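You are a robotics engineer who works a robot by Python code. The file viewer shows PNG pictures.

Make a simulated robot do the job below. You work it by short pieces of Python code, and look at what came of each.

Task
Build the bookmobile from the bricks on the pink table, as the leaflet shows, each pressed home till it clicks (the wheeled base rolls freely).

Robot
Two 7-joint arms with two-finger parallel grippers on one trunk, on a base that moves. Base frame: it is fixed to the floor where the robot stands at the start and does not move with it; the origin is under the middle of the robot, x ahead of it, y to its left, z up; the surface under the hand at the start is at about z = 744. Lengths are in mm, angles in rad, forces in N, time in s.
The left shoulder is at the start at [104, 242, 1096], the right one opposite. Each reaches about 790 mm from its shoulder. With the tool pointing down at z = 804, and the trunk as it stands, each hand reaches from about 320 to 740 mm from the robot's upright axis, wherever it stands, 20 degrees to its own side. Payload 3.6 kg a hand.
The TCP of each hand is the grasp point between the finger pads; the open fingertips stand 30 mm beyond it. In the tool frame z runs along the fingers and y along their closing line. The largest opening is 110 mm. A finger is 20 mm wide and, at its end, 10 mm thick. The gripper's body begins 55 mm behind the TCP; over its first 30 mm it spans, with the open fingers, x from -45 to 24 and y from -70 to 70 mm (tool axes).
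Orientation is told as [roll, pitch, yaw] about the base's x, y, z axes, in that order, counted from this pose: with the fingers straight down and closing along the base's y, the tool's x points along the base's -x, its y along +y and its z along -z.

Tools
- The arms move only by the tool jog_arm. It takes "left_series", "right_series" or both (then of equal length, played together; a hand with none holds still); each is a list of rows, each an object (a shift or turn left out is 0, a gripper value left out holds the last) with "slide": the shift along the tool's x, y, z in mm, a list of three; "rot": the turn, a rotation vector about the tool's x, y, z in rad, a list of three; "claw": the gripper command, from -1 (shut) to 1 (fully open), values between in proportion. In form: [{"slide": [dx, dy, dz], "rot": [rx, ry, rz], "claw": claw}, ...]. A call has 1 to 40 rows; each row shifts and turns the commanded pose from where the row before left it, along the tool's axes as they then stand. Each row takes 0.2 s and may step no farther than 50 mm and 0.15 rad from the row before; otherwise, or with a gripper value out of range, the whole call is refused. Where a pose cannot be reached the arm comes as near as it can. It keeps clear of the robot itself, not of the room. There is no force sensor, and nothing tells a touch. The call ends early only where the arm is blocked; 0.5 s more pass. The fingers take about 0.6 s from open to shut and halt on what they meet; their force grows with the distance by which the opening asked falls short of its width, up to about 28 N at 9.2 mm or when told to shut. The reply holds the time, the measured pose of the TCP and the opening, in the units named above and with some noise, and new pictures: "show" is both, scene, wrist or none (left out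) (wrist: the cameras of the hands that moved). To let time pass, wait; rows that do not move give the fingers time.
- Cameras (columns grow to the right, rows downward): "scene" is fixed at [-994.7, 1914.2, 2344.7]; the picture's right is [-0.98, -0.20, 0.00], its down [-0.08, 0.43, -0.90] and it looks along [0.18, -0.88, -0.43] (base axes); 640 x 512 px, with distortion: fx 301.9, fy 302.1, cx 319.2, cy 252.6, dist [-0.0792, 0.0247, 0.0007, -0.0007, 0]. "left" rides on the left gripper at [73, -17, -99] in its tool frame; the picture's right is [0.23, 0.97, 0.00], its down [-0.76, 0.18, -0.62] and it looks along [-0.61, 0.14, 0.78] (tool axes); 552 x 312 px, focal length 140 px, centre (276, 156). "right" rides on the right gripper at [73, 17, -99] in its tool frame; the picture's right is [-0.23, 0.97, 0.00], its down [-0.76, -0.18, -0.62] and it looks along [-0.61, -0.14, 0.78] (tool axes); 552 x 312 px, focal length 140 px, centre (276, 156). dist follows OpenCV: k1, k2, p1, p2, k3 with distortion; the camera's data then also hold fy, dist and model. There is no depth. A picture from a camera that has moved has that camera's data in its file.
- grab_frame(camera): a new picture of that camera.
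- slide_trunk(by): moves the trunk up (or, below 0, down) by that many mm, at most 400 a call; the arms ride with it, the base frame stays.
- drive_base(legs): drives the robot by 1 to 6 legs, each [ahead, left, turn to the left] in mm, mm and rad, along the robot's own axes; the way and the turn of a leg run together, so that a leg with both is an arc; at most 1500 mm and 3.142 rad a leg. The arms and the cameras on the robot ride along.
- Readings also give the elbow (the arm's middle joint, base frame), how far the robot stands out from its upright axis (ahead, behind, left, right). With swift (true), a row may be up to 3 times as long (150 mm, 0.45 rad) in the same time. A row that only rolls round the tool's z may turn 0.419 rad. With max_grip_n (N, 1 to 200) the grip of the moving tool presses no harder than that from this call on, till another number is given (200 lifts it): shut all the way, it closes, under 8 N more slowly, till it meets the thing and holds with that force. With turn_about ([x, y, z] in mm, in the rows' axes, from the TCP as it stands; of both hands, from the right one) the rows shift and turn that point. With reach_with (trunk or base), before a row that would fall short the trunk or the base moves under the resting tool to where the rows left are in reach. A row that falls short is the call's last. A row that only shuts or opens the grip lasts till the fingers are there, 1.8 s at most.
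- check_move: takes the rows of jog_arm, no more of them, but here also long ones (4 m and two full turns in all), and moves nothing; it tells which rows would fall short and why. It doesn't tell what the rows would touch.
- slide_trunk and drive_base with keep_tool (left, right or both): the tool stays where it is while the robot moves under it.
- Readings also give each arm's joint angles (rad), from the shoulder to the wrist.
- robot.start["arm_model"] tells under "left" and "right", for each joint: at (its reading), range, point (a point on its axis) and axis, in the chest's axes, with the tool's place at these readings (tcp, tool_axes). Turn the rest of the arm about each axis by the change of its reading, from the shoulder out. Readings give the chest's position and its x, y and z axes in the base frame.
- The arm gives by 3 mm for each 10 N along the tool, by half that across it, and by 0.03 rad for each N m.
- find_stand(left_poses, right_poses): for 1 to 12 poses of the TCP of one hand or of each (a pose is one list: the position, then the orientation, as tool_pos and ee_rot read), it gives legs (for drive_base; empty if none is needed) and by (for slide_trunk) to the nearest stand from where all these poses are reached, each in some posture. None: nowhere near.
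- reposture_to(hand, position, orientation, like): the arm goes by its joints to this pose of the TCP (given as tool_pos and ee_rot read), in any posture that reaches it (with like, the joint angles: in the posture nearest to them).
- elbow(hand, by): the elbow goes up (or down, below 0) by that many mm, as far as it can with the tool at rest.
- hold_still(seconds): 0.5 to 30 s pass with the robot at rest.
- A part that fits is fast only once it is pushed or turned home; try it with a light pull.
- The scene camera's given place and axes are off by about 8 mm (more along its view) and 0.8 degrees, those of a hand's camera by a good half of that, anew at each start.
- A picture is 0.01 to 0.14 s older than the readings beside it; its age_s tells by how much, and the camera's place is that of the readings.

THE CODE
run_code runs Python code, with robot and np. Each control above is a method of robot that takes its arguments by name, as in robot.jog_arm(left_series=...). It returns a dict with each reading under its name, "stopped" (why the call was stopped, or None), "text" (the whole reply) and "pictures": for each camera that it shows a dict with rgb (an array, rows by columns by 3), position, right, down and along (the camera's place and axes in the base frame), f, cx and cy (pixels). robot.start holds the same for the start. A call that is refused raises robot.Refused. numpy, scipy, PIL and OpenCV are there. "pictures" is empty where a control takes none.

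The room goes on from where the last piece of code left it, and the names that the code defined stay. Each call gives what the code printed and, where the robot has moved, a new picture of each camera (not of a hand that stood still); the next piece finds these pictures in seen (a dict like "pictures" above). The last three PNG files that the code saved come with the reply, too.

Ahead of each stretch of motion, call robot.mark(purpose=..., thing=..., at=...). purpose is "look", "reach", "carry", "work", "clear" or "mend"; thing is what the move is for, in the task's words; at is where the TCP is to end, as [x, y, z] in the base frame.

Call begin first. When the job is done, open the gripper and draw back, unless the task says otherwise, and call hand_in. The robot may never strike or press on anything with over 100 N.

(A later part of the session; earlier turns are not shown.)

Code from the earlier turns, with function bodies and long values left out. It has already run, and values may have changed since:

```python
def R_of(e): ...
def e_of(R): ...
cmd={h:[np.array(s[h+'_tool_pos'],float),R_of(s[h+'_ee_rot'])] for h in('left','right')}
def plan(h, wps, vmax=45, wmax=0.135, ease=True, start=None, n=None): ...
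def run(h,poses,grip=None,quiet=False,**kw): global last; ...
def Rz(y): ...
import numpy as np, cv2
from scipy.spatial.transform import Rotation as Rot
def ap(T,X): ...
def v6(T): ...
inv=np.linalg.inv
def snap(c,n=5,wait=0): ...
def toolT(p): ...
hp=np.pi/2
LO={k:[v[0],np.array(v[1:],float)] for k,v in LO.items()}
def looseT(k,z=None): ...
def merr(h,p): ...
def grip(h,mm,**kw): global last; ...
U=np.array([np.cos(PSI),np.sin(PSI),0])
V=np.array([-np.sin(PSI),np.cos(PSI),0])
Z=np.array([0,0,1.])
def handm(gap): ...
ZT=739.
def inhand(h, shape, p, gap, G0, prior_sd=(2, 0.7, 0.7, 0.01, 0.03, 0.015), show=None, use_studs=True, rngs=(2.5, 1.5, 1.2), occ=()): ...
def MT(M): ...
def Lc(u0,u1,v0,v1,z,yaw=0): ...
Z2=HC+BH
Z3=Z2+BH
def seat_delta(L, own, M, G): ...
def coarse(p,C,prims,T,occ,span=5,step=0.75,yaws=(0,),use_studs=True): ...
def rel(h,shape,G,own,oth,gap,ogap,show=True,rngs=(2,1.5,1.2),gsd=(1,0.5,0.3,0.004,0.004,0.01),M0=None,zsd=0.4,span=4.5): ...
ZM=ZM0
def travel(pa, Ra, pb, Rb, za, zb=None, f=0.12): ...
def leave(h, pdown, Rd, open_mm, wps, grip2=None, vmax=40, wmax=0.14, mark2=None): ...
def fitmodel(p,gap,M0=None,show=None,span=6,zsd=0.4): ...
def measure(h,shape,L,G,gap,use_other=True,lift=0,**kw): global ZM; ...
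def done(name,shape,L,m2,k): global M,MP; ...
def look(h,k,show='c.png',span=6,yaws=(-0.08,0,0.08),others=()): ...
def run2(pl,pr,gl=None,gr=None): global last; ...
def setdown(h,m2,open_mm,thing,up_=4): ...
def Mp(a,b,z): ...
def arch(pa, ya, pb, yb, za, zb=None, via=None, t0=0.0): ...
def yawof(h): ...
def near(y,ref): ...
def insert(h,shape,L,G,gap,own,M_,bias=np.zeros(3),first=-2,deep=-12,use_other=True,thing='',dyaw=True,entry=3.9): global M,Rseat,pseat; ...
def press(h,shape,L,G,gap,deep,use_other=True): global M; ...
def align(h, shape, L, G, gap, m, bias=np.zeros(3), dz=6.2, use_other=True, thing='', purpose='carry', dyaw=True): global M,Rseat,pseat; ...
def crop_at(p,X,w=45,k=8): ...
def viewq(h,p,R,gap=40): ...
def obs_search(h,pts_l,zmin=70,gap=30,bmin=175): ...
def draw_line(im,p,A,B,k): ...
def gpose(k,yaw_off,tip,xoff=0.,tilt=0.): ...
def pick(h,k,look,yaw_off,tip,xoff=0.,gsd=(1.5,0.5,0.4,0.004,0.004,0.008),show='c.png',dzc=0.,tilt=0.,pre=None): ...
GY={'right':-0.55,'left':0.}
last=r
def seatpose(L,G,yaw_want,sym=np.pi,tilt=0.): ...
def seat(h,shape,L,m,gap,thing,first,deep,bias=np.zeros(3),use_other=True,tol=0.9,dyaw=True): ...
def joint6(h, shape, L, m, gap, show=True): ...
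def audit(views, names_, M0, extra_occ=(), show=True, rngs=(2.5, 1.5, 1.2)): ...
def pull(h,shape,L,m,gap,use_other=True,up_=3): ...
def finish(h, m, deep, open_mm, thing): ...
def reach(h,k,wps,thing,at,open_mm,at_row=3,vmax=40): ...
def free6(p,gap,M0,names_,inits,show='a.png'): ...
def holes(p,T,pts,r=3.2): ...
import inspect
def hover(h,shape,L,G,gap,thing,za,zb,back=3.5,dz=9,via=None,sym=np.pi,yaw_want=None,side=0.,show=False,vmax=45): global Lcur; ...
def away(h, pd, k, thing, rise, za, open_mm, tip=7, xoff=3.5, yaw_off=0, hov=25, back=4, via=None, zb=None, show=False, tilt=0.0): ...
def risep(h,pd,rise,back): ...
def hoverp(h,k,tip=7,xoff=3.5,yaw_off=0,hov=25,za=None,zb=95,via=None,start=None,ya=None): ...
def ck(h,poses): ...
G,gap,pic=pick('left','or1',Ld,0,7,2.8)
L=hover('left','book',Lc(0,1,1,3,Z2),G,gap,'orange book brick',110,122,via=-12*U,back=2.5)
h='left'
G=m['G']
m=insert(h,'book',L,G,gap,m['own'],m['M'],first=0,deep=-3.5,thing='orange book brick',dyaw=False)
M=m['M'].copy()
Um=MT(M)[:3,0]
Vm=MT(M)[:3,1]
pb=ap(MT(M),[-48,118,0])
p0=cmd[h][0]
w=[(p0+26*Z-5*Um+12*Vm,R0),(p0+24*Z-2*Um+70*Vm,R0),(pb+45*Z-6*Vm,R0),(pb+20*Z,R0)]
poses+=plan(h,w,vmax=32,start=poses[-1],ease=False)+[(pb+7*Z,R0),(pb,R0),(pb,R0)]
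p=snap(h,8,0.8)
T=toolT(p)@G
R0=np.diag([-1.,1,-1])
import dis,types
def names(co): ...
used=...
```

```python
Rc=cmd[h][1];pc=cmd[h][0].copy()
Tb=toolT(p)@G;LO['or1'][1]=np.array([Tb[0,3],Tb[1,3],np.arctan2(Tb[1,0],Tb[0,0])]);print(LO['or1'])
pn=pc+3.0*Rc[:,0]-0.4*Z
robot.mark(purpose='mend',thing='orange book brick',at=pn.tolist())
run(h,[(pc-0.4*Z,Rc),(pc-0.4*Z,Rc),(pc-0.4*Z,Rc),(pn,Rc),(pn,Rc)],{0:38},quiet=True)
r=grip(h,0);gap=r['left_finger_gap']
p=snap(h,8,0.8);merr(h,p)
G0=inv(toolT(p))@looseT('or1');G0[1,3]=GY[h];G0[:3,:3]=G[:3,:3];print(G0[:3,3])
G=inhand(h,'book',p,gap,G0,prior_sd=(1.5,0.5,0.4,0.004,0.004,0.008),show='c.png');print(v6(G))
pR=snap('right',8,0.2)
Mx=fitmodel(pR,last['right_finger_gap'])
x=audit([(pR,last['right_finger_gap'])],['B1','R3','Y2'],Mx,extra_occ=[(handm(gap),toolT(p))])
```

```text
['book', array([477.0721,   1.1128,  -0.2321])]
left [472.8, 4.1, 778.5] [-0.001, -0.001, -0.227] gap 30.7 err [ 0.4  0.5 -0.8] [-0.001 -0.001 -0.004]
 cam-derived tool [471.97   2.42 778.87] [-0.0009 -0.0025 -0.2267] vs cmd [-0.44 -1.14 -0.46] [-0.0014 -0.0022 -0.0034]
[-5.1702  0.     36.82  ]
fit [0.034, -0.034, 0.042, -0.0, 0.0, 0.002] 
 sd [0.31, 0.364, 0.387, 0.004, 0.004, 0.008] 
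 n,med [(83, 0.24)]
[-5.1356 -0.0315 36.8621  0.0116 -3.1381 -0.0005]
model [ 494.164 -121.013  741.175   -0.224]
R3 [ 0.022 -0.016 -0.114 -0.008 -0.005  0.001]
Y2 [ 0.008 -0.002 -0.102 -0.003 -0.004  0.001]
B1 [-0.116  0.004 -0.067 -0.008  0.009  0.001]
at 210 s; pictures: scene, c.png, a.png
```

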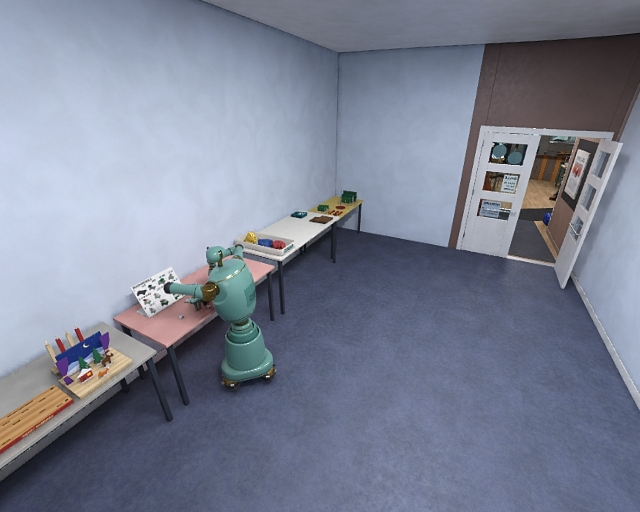

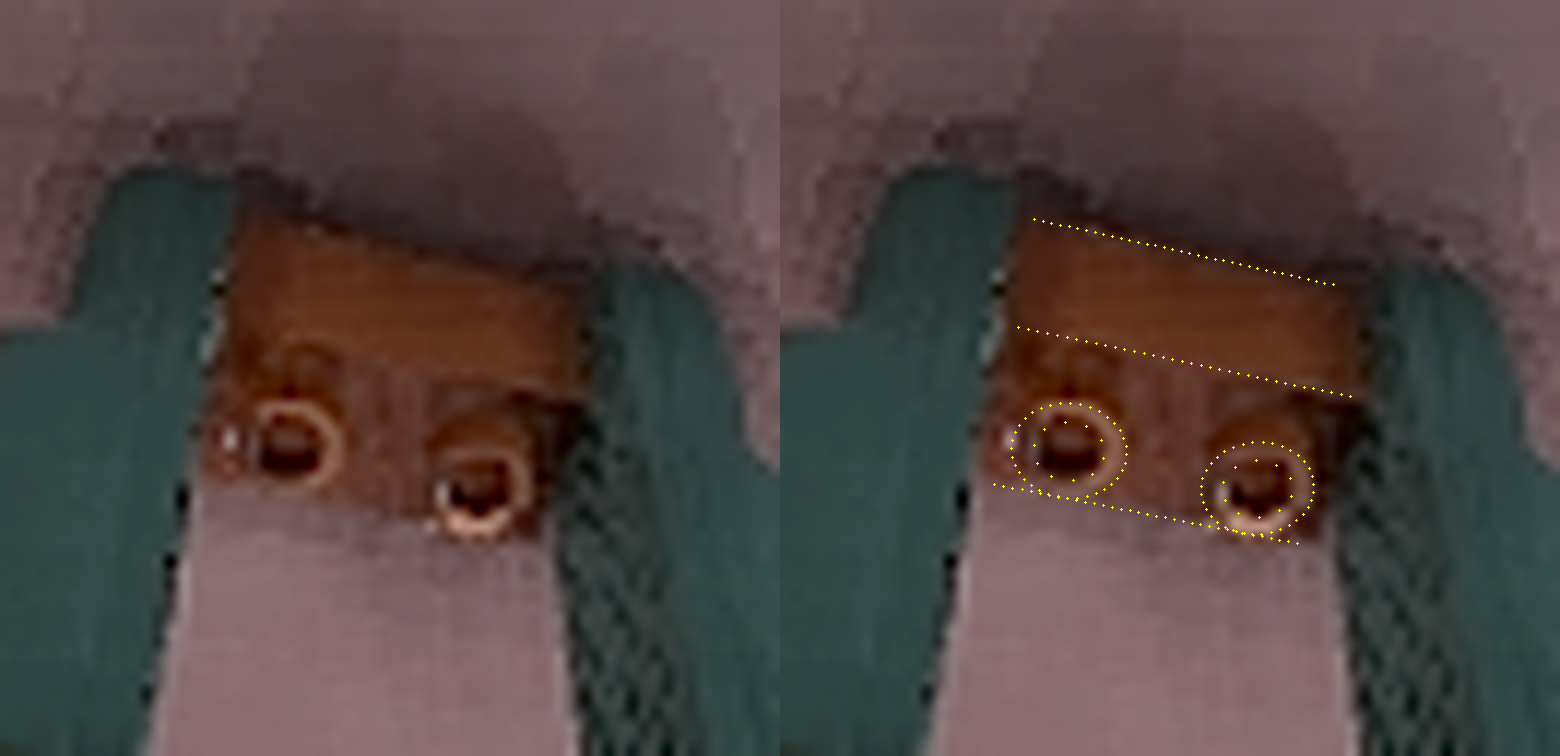

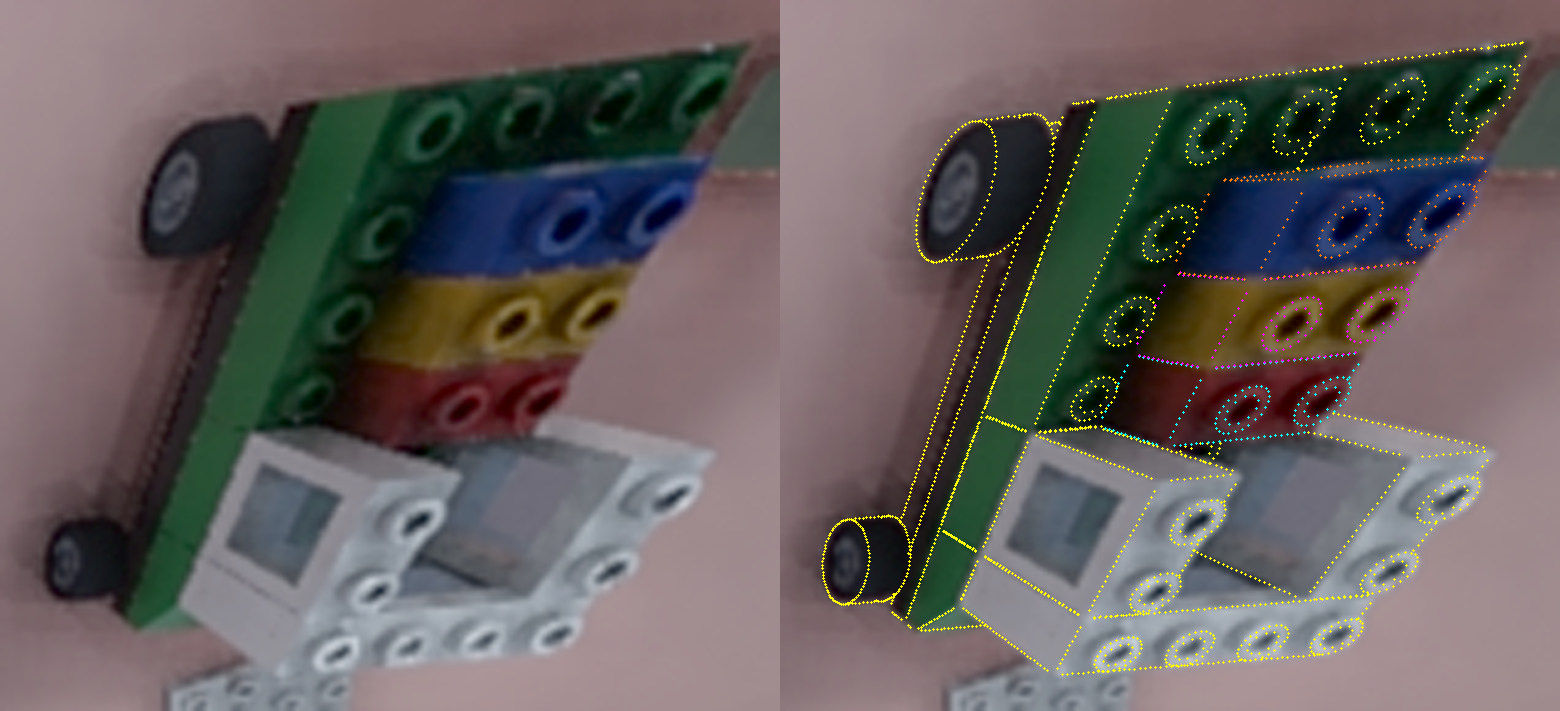

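```python
M=Mx.copy();M[2]=ZM
a=np.arctan2(G[1,0],G[0,0]);G[:3,:3]=Rot.from_euler('z',(np.round(a/hp)*hp-a)).as_matrix()@G[:3,:3]
L=hover('left','book',Lc(0,1,1,3,Z2),G,gap,'orange book brick',112,120,via=-8*U,back=2.0)
m=measure('left','book',L,G,gap,gsd=(.7,.3,.5,.004,.006,.004))
```

```text
left [431.1, -106.5, 838.5] [-0.001, -0.001, -0.227] gap 30.7 err [-1.5  0.4 -0.4] [-0.001 -0.001 -0.003]
 cam-derived tool [ 432.17 -107.15  837.89] [ 0.0002 -0.0012 -0.2254] vs cmd [-0.45 -0.21 -0.97] [-0.     -0.0012 -0.001 ]
dG [ 0.215 -0.027 -0.285 -0.     0.001  0.002] dM [ 0.323 -0.767 -0.101 -0.001] other [ 0.146 -1.048  0.97   0.001  0.     0.001]
brick vs seat: xyz [-3.05  0.32  8.42] rot [ 0.0004  0.0029 -0.0024]
at 212 s; pictures: scene, left, a.png, b.png
```

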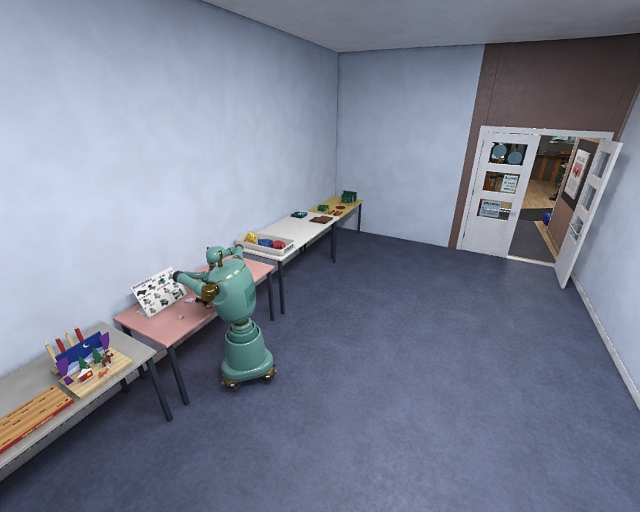

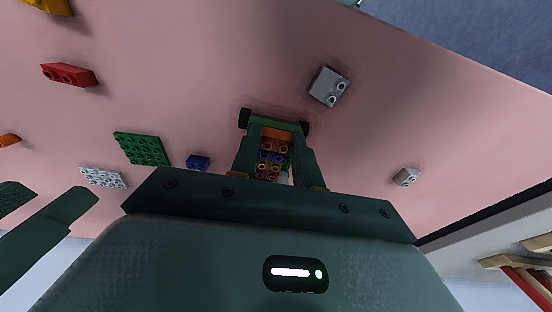

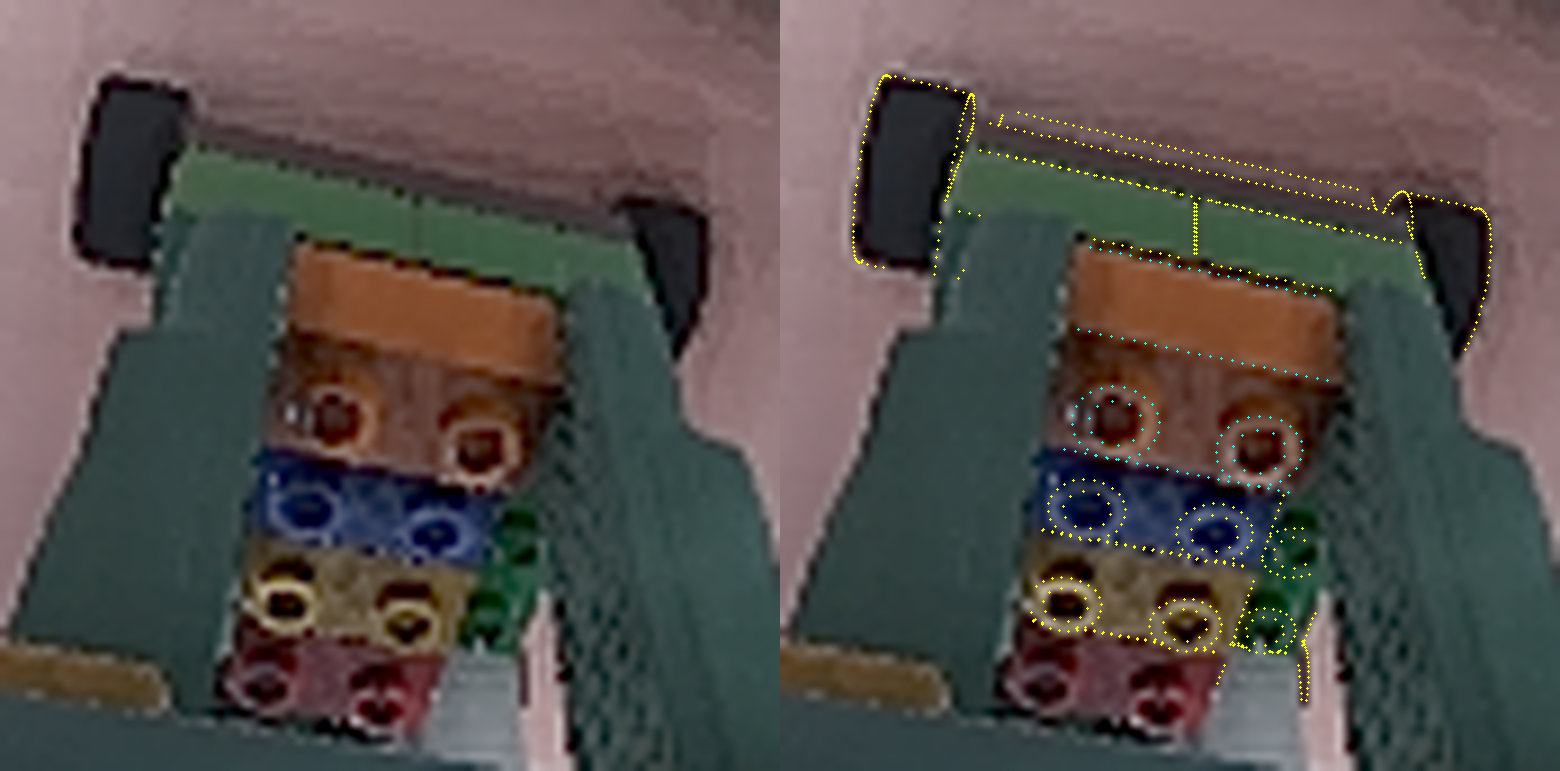

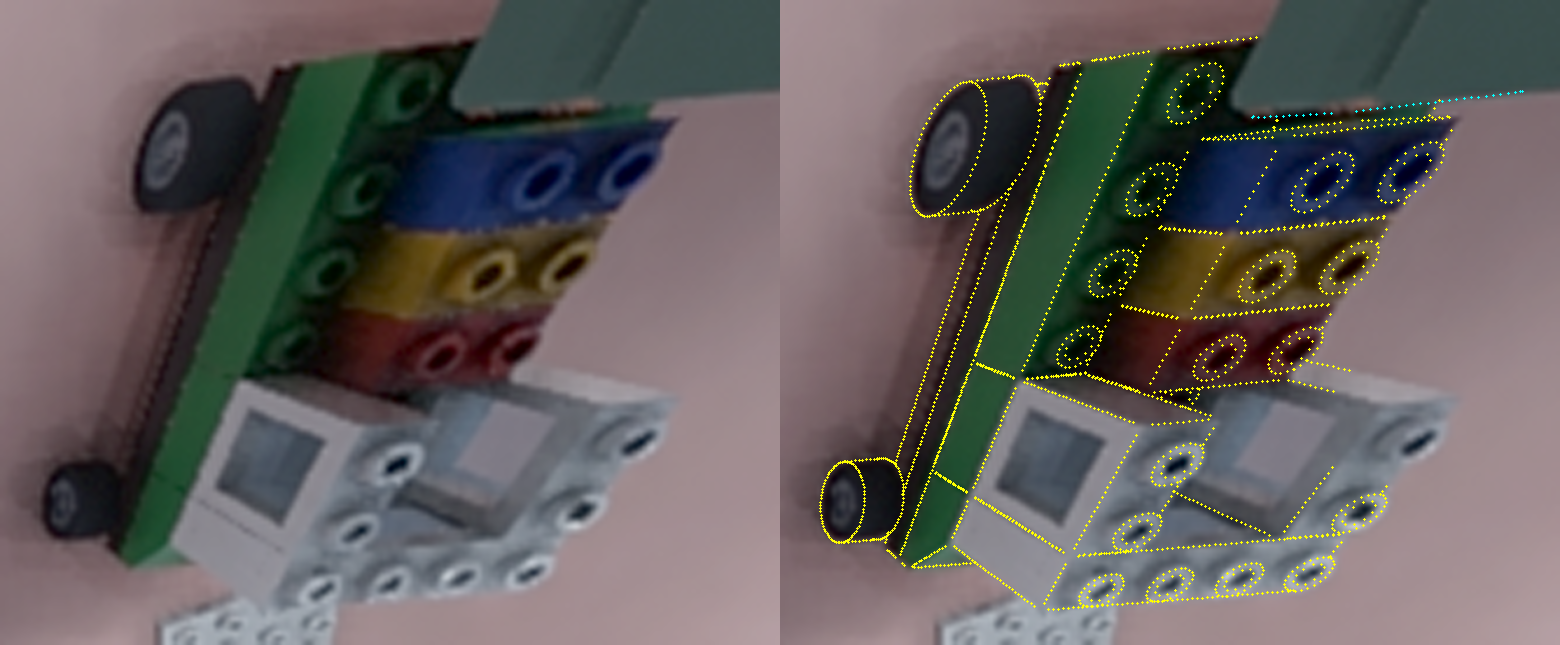

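```python
m=align(h,'book',L,m['G'],gap,m,bias=0.4*U,dz=6.8,thing='orange book brick');G=m['G']
assert np.abs(m['v'][:2]).max()<1.5
m=insert(h,'book',L,G,gap,m['own'],m['M'],bias=0.4*U,first=0,deep=-3.5,thing='orange book brick',dyaw=False)
x=joint6(h,'book',L,m,gap)
```

```text
cam-derived tool [ 436.42 -108.04  836.33] [-0.0008 -0.0019 -0.2265] vs cmd [ 0.52 -0.01 -0.91] [-0.0012 -0.0017 -0.0045]
dG [ 0.179 -0.026 -0.169 -0.     0.001  0.002] dM [ 0.897 -0.388 -0.112 -0.004] other [ 0.375 -1.296  0.96   0.001  0.001 -0.001]
brick vs seat: xyz [0.18 0.3  7.04] rot [-0.0002  0.0027 -0.0019]
 cam-derived tool [ 435.93 -109.16  831.48] [-0.0007 -0.0041 -0.2235] vs cmd [-0.12 -0.76  1.28] [-0.0016 -0.0038 -0.0015]
dG [-0.553  0.018  0.667 -0.001 -0.     0.001] dM [ 0.13  -0.711  0.353  0.004] other [-0.391 -1.789  1.454  0.001  0.001  0.003]
brick vs seat: xyz [0.29 0.03 1.08] rot [ 0.0004  0.0006 -0.0038]
force 4.3
 cam-derived tool [ 436.32 -108.79  829.43] [-0.0004 -0.006  -0.225 ] vs cmd [ 0.27 -0.39  2.73] [-0.0018 -0.0057 -0.0031]
dG [-0.098  0.002  0.171 -0.001  0.004  0.001] dM [ 0.102  0.288 -0.112 -0.002] other [ 0.427 -1.56   1.009  0.001  0.     0.001]
brick vs seat: xyz [ 0.14  0.05 -0.01] rot [ 0.0009  0.0023 -0.0038]
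force 9.1
model [ 0.074 -0.018 -0.195 -0.002  0.001 -0.001] joint [-0.004  0.008  0.036  0.005  0.008 -0.001] other [ 0.433 -1.68   1.017  0.002  0.001  0.001]
at 215 s; pictures: scene, left, a.png, b.png
```

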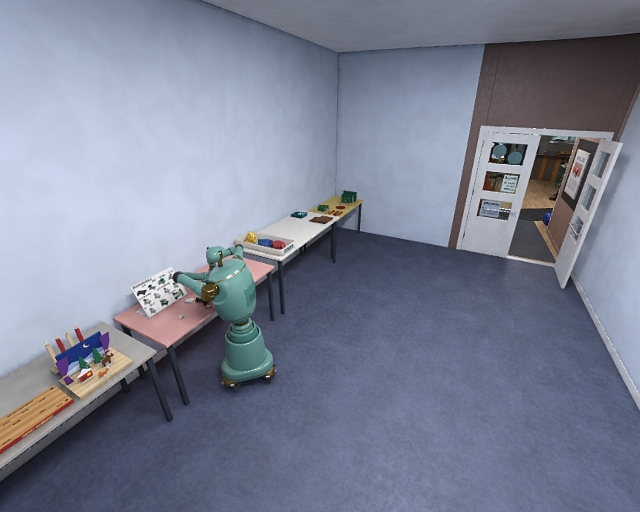

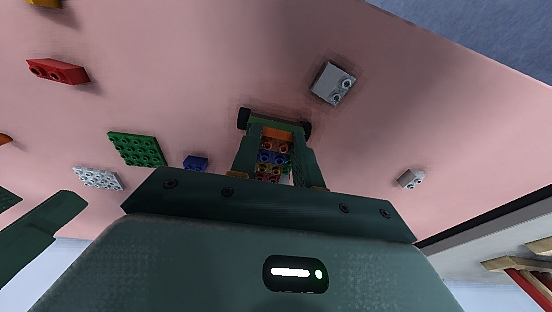

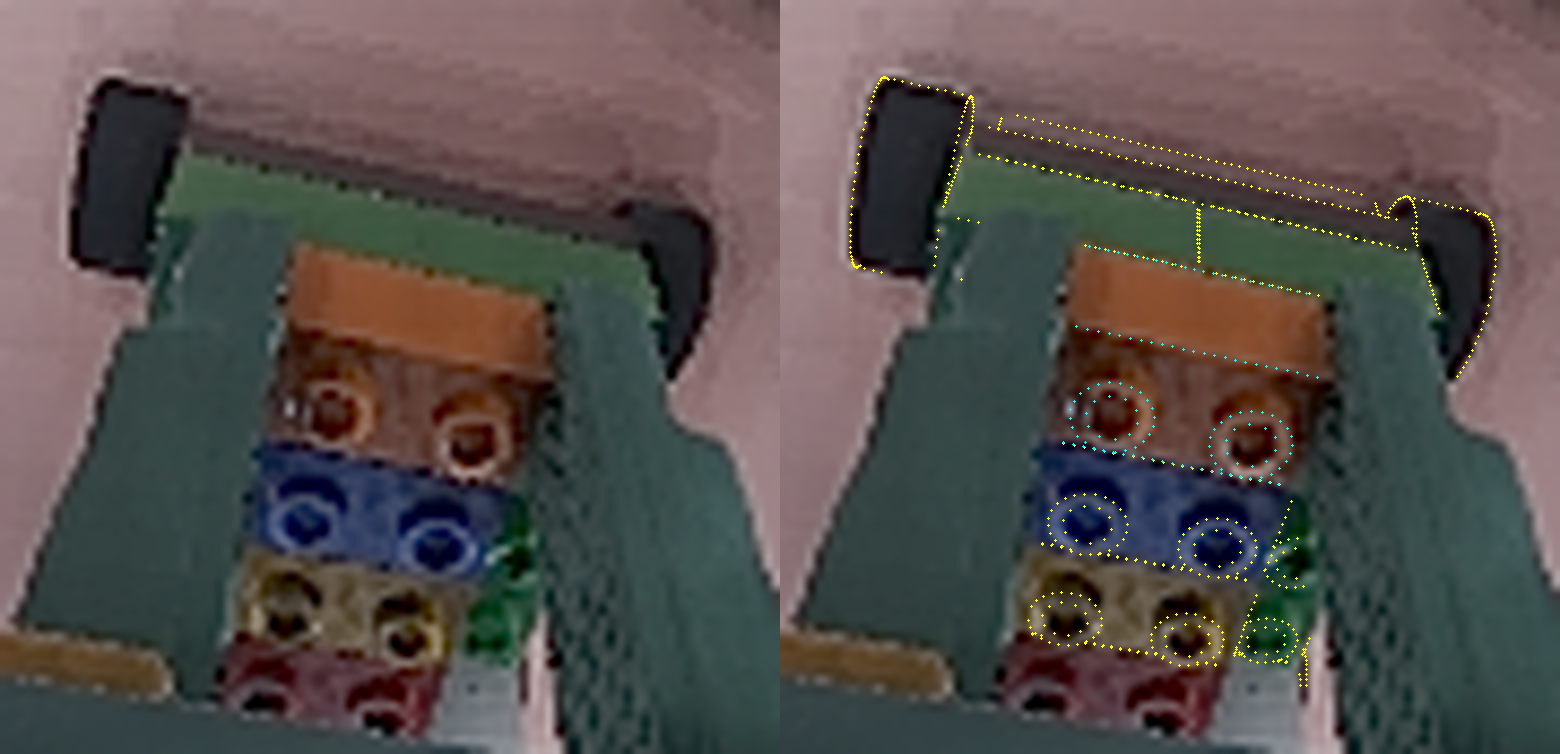

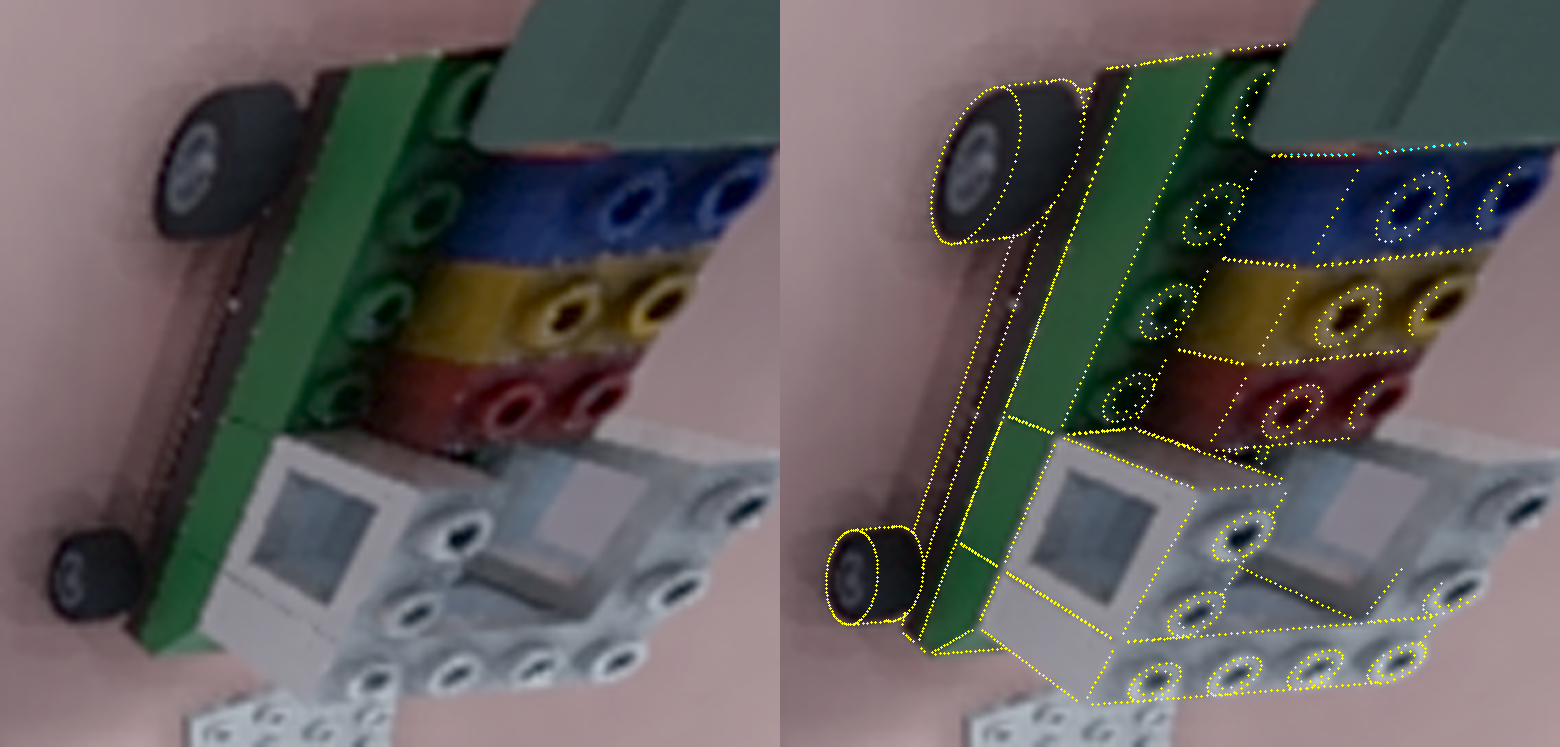

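```python
m=press(h,'book',L,G,gap,-6)
x=joint6(h,'book',L,m,gap,show=False)
m2,ok=pull(h,'book',L,m,gap,up_=2.2)
```

```text
cam-derived tool [ 436.17 -108.64  829.78] [-0.0009 -0.0108 -0.2237] vs cmd [ 0.12 -0.23  5.58] [-0.0032 -0.0103 -0.0017]
dG [-0.425  0.034  0.685 -0.     0.004  0.001] dM [ 0.254  0.123 -0.09   0.001] other [-0.015 -0.85   1.821  0.002  0.002  0.002]
brick vs seat: xyz [ 0.25  0.07 -0.17] rot [ 0.0002 -0.0023 -0.0029]
force 18.6
model [-0.051 -0.07   0.243 -0.004 -0.003 -0.003] joint [ 0.019  0.005 -0.067  0.006  0.01  -0.001] other [-0.235 -0.971  2.336  0.005  0.     0.002]
 cam-derived tool [ 436.28 -109.18  831.3 ] [-0.0012 -0.0016 -0.2238] vs cmd [ 0.23 -0.77 -1.1 ] [-0.0015 -0.0013 -0.0019]
dG [ 0.02  -0.022 -0.015 -0.001  0.002  0.001] dM [-0.568 -1.05  -0.282 -0.009] other [ 0.108 -2.161  1.37  -0.001 -0.005  0.007]
brick vs seat: xyz [0.02 0.15 0.66] rot [0.0002 0.0052 0.0055]
model [ 0.067  0.276 -0.564 -0.008  0.014  0.002] joint [-0.001 -0.003  0.035  0.007  0.001 -0.001] other [ 0.137 -2.406  1.634  0.003 -0.001  0.004]
pull: hand rose by 1.52 model by 1.35 holds
at 217 s; pictures: scene, a.png, b.png
```

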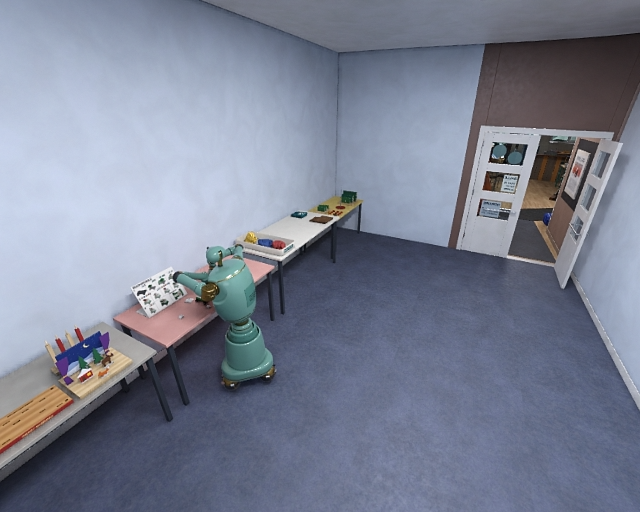

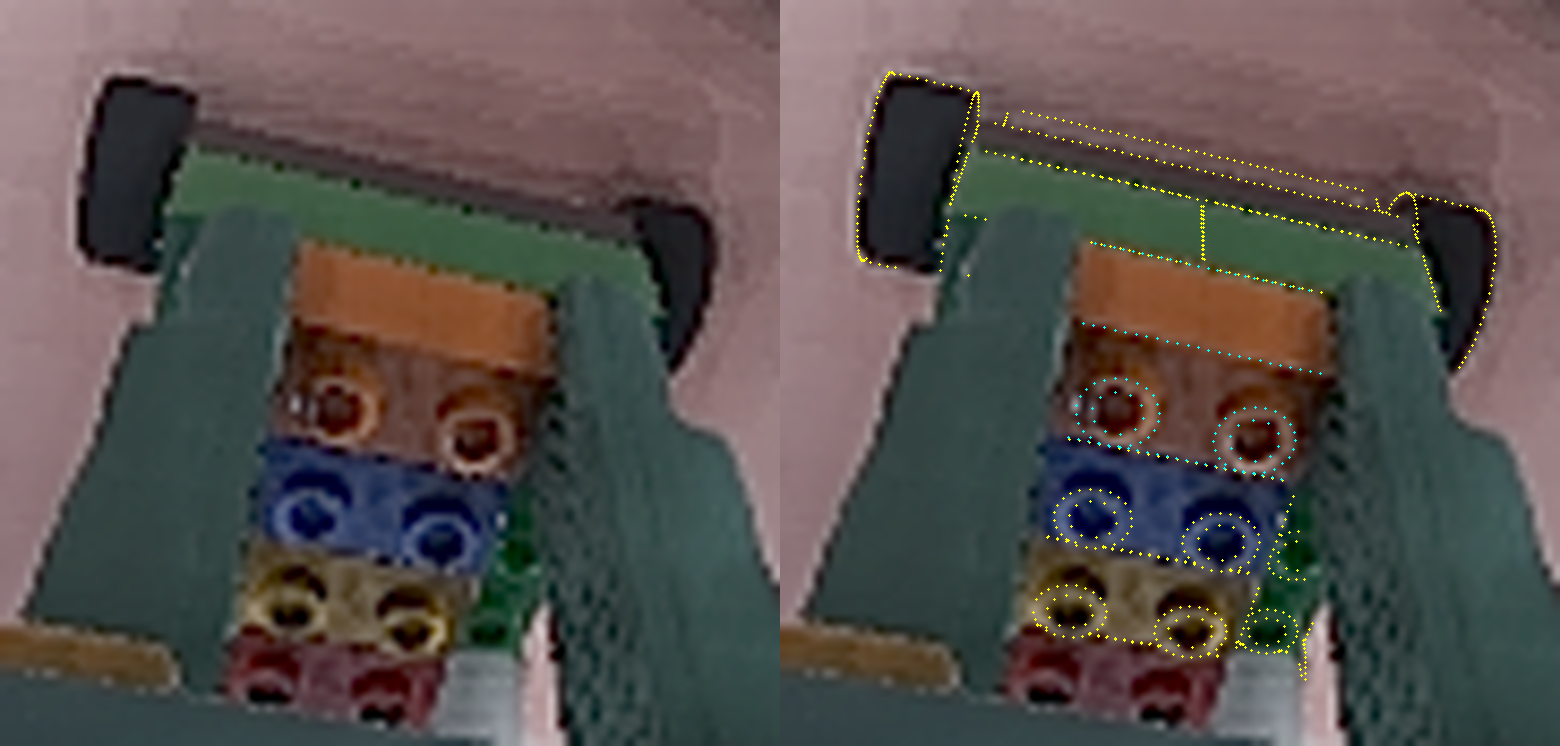

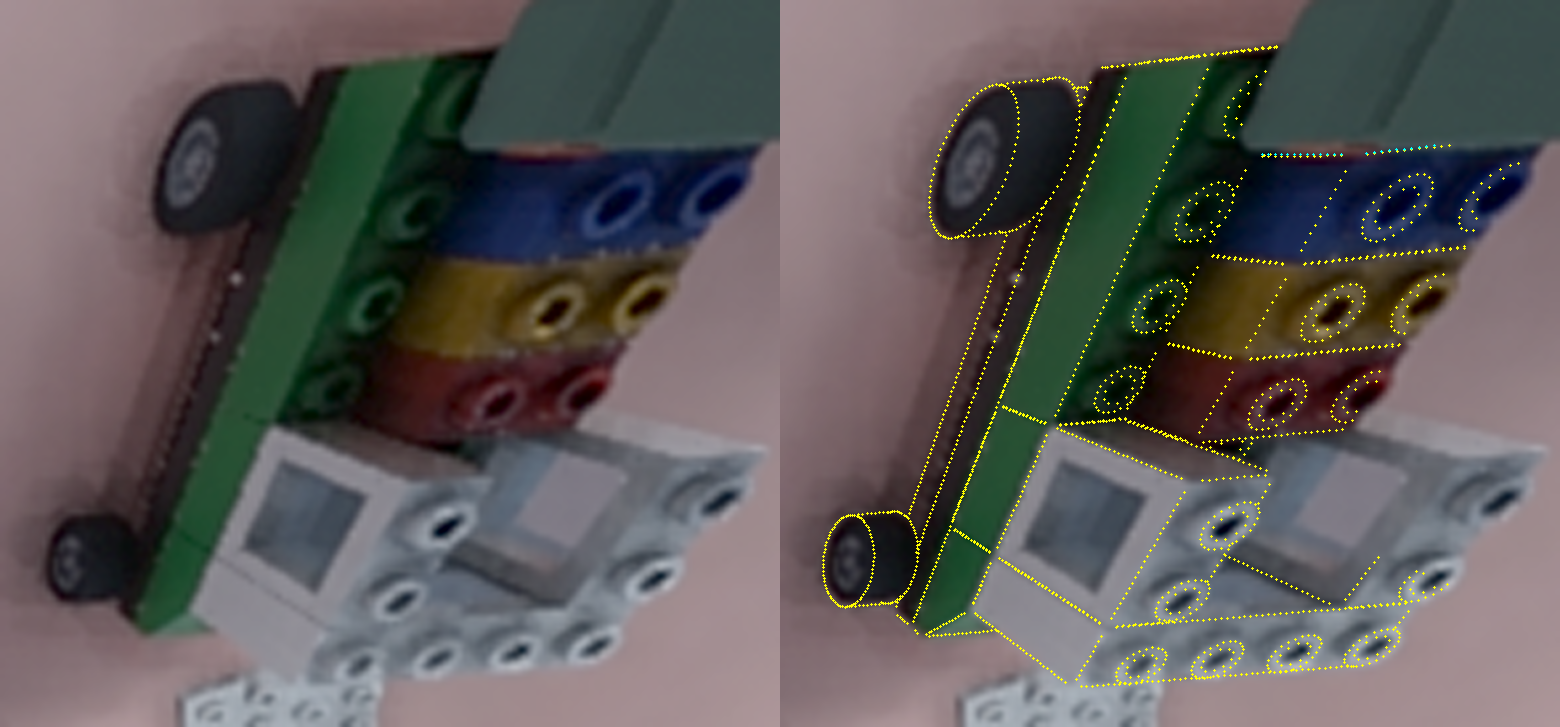

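```python
pd=finish('left',m,-6,44,'orange book brick')
done('O0','book',L,m2,'or1')
away('left',pd,'w44','white 4x4 plate',56,152,84,tip=1.5,xoff=0,hov=30,zb=135,back=1,via=18*V,show=True)
```

```text
[-61.4   0.9  94.6] -0.22
[-62.1   0.9 111. ] -0.22
[-62.1   0.9 127.4] -0.22
[-62.1   0.9 143.8] -0.22
[-49.    9.3 150.2] -0.2
[-18.5  26.6 149.5] -0.14
[ 20.   42.9 145.3] -0.07
[ 60.   54.5 141. ] 0.01
[101.4  59.4 136.6] 0.09
[130.5  59.3 114.2] 0.15
[130.5  59.3  78.6] 0.15
[130.5  59.3  61.8] 0.15
at 219 s; pictures: scene, left
```

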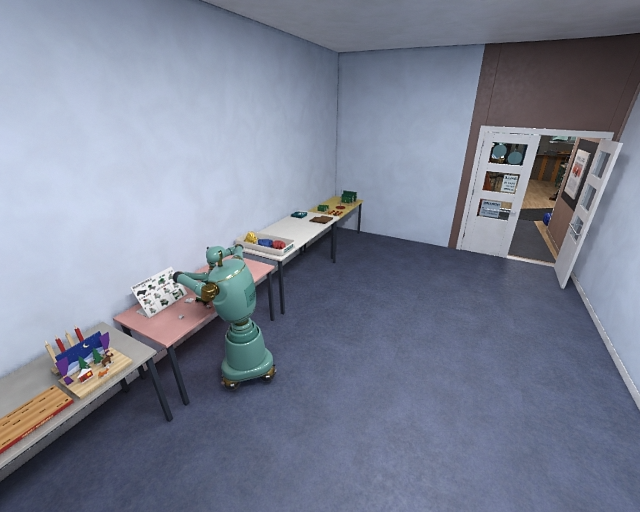

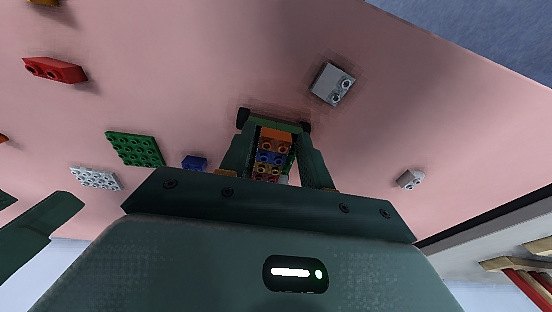

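```python
away('left',pd,'w44','white 4x4 plate',56,152,84,tip=1.5,xoff=0,hov=30,zb=135,back=1,via=18*V)
Ld=look('left','w44');print(LO['w44'])
pR=snap('right',8,0.2)
Mx=fitmodel(pR,last['right_finger_gap'])
x=audit([(pR,last['right_finger_gap'])],['B1','R3','Y2','O0'],Mx,extra_occ=[(handm(84),toolT(Ld))])
```

```text
left [637.1, -95.7, 803.7] [0.004, 0.001, 0.145] gap 83.7 err [1.1 0.4 0.1] [ 0.004  0.002 -0.003]
 cam-derived tool [635.86 -96.28 802.57] [ 0.0039 -0.      0.1474] vs cmd [-0.16 -0.14 -0.99] [ 0.0039  0.0005 -0.0004]
fit [635.783, -95.989, 0.147, 742.06] 
 sd [0.096, 0.107, 0.004, 0.01] 
 n,med [(522, 0.16)]
['p44', array([635.7829, -95.9894,   0.1474])]
model [ 494.928 -121.549  741.236   -0.232]
R3 [ 0.007 -0.011 -0.151 -0.008 -0.003  0.   ]
Y2 [-0.003 -0.003 -0.084 -0.005 -0.007  0.001]
B1 [ 0.011  0.    -0.142 -0.007  0.002  0.   ]
O0 [ 0.014 -0.005 -0.024 -0.006  0.004 -0.001]
at 222 s; pictures: scene, left, c.png, a.png
```

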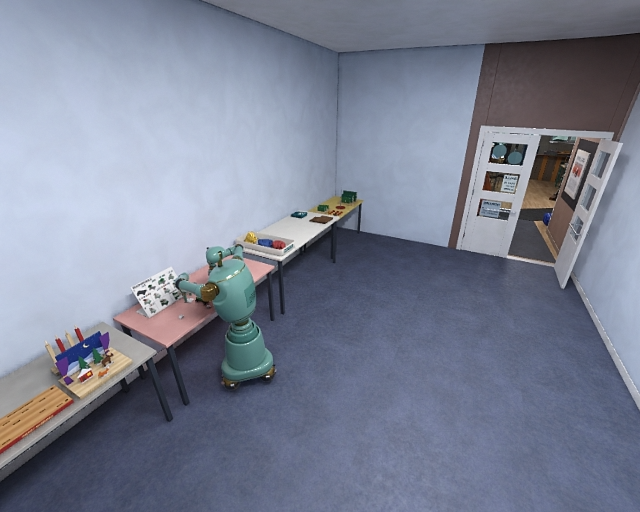

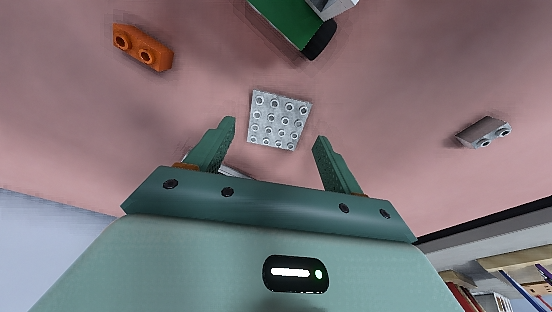

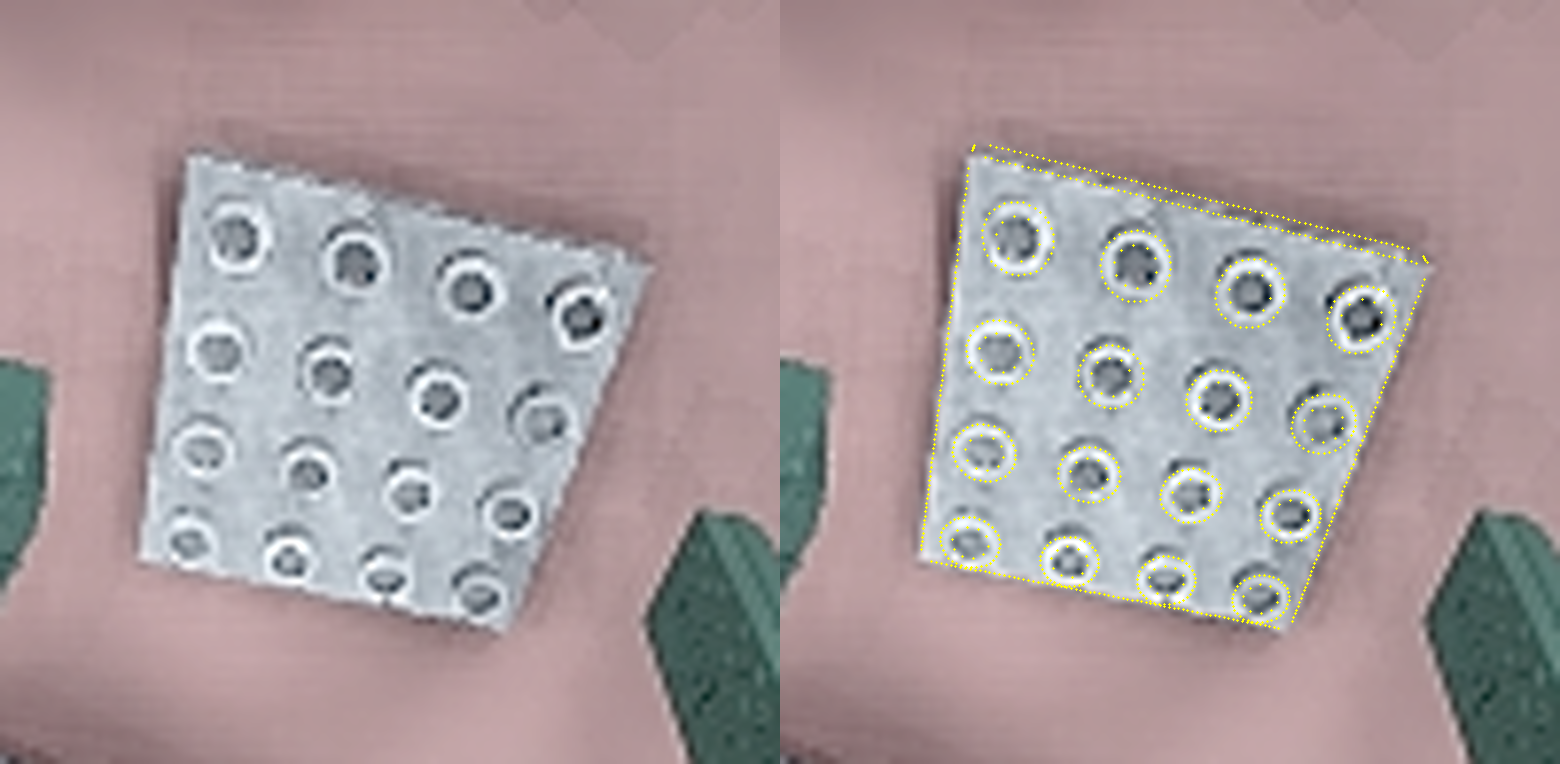

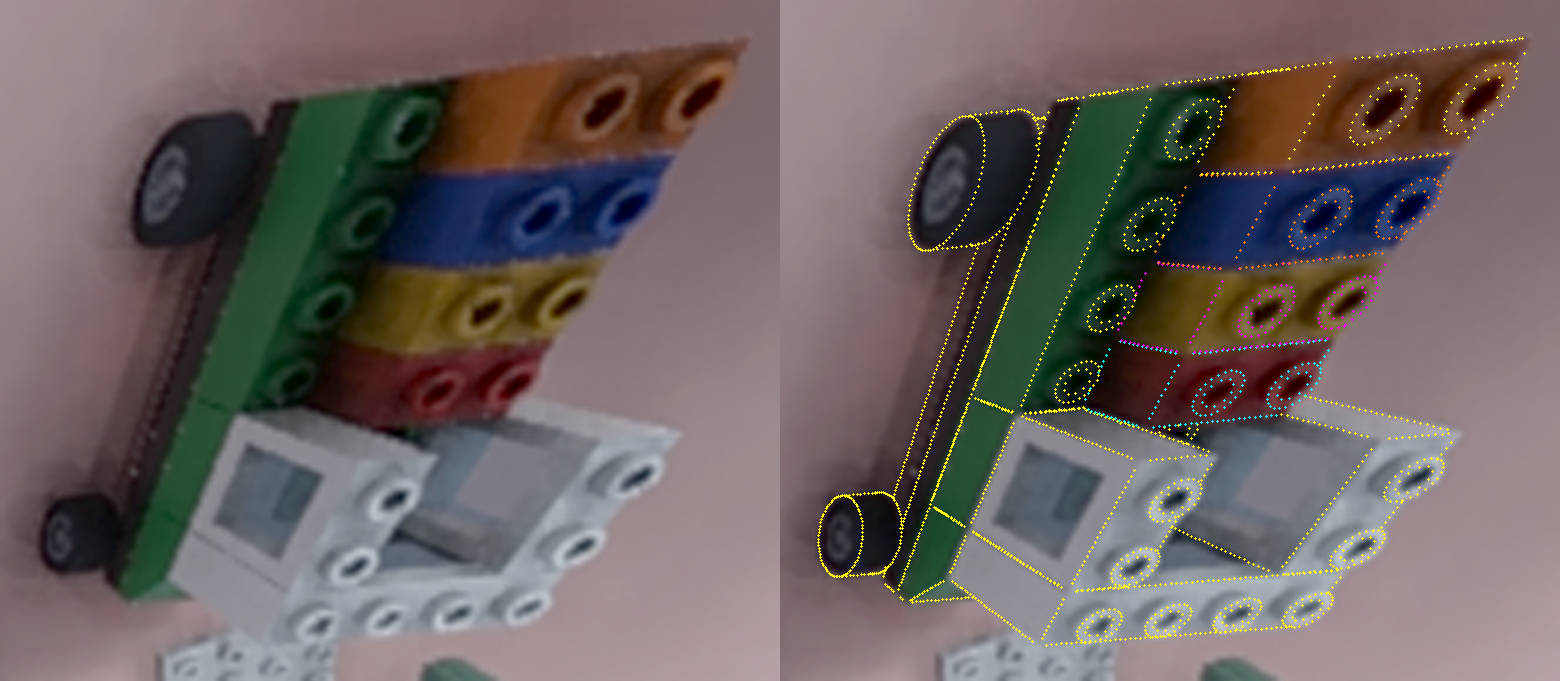

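```python
M=Mx.copy();M[2]=ZM
G,gap,pic=pick('left','w44',Ld,0,1.5,0,dzc=0.2,pre=4)
print(gap,v6(G))
```

```text
left [635.2, -95.0, 773.7] [0.0, 0.002, 0.153] gap 62.7 err [-0.7  0.9 -0.1] [-0.     0.002  0.006]
 cam-derived tool [636.41 -95.91 772.83] [ 0.0006 -0.0002  0.1517] vs cmd [ 0.5  -0.02 -0.93] [ 0.0006 -0.0001  0.0043]
fit [-0.221, -0.11, -0.085, 0.0, 0.0, -0.002] 
 sd [0.134, 0.109, 0.253, 0.004, 0.003, 0.003] 
 n,med [(498, 0.18)]
in hand [ 0.1  -0.11 30.68]
62.7 [ 0.0974 -0.1116 30.681  -0.0033 -3.1415 -0.0007]
at 224 s; pictures: scene, left, c.png
```

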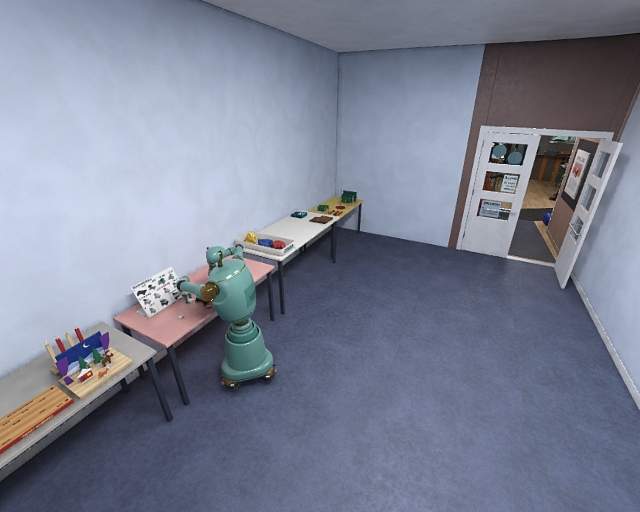

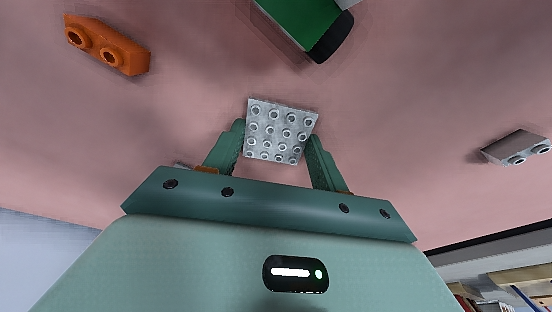

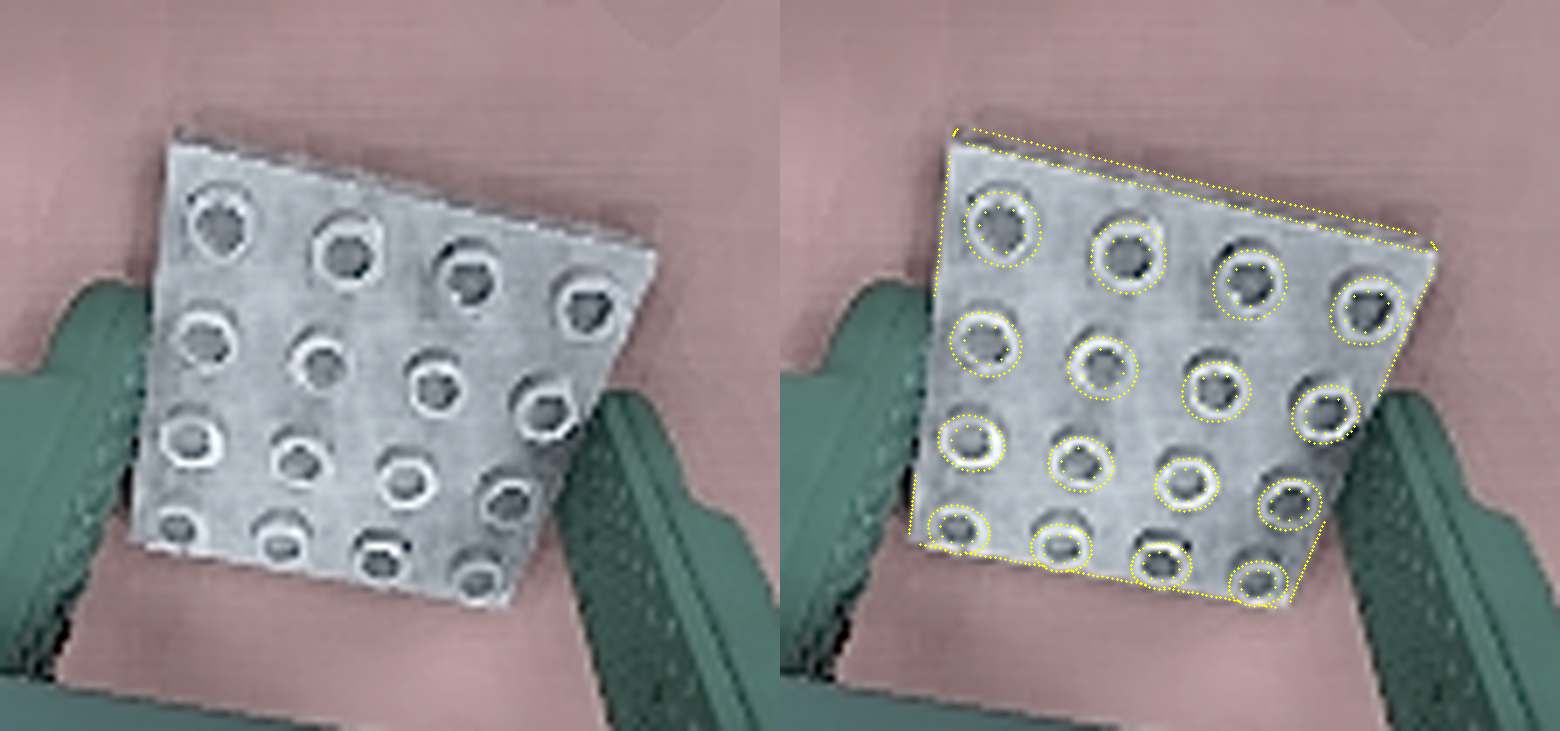

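```python
L,ps,Rs=seatpose(Lc(0,4,0,4,Z3),G,M[3],np.pi/2)
Um=MT(M)[:3,0];pb=ps+9*Z-3.5*Um
ya=yawof(h);yb=near(e_of(Rs)[2],M[3])
w=arch(cmd[h][0],ya,np.r_[(pb-4*Um)[:2],ZT+140],yb,ZT+148,ZT+152)
poses=plan(h,w[:-3],40,0.135)
poses=poses[:-1]+plan(h,w[-4:-1]+[(pb-2*Um+16*Z,Rs),(pb,Rs)],vmax=18,start=poses[-2])
for p_,R_ in poses: print(ap(inv(MT(M)),p_).round(1),round(e_of(R_)[2],2))
print(ck(h,poses))
```

```text
[131.3  57.4  47.1] 0.15
[131.3  57.4  79.3] 0.15
[131.3  57.4 117.1] 0.15
[116.5  52.5 146.6] 0.11
[ 81.1  40.6 149.2] 0.04
[ 45.3  28.5 150.3] -0.05
[ 14.8  18.3 151.2] -0.11
[  8.5  16.2 151.4] -0.13
[ -4.9  11.7 151.7] -0.16
[-20.6   6.4 152.2] -0.19
[-34.    1.9 144.1] -0.22
[-38.    0.1 130.6] -0.23
[-36.2   0.1 116.7] -0.23
[-35.4   0.1 110.1] -0.23
True
at 224 s; pictures: scene
```

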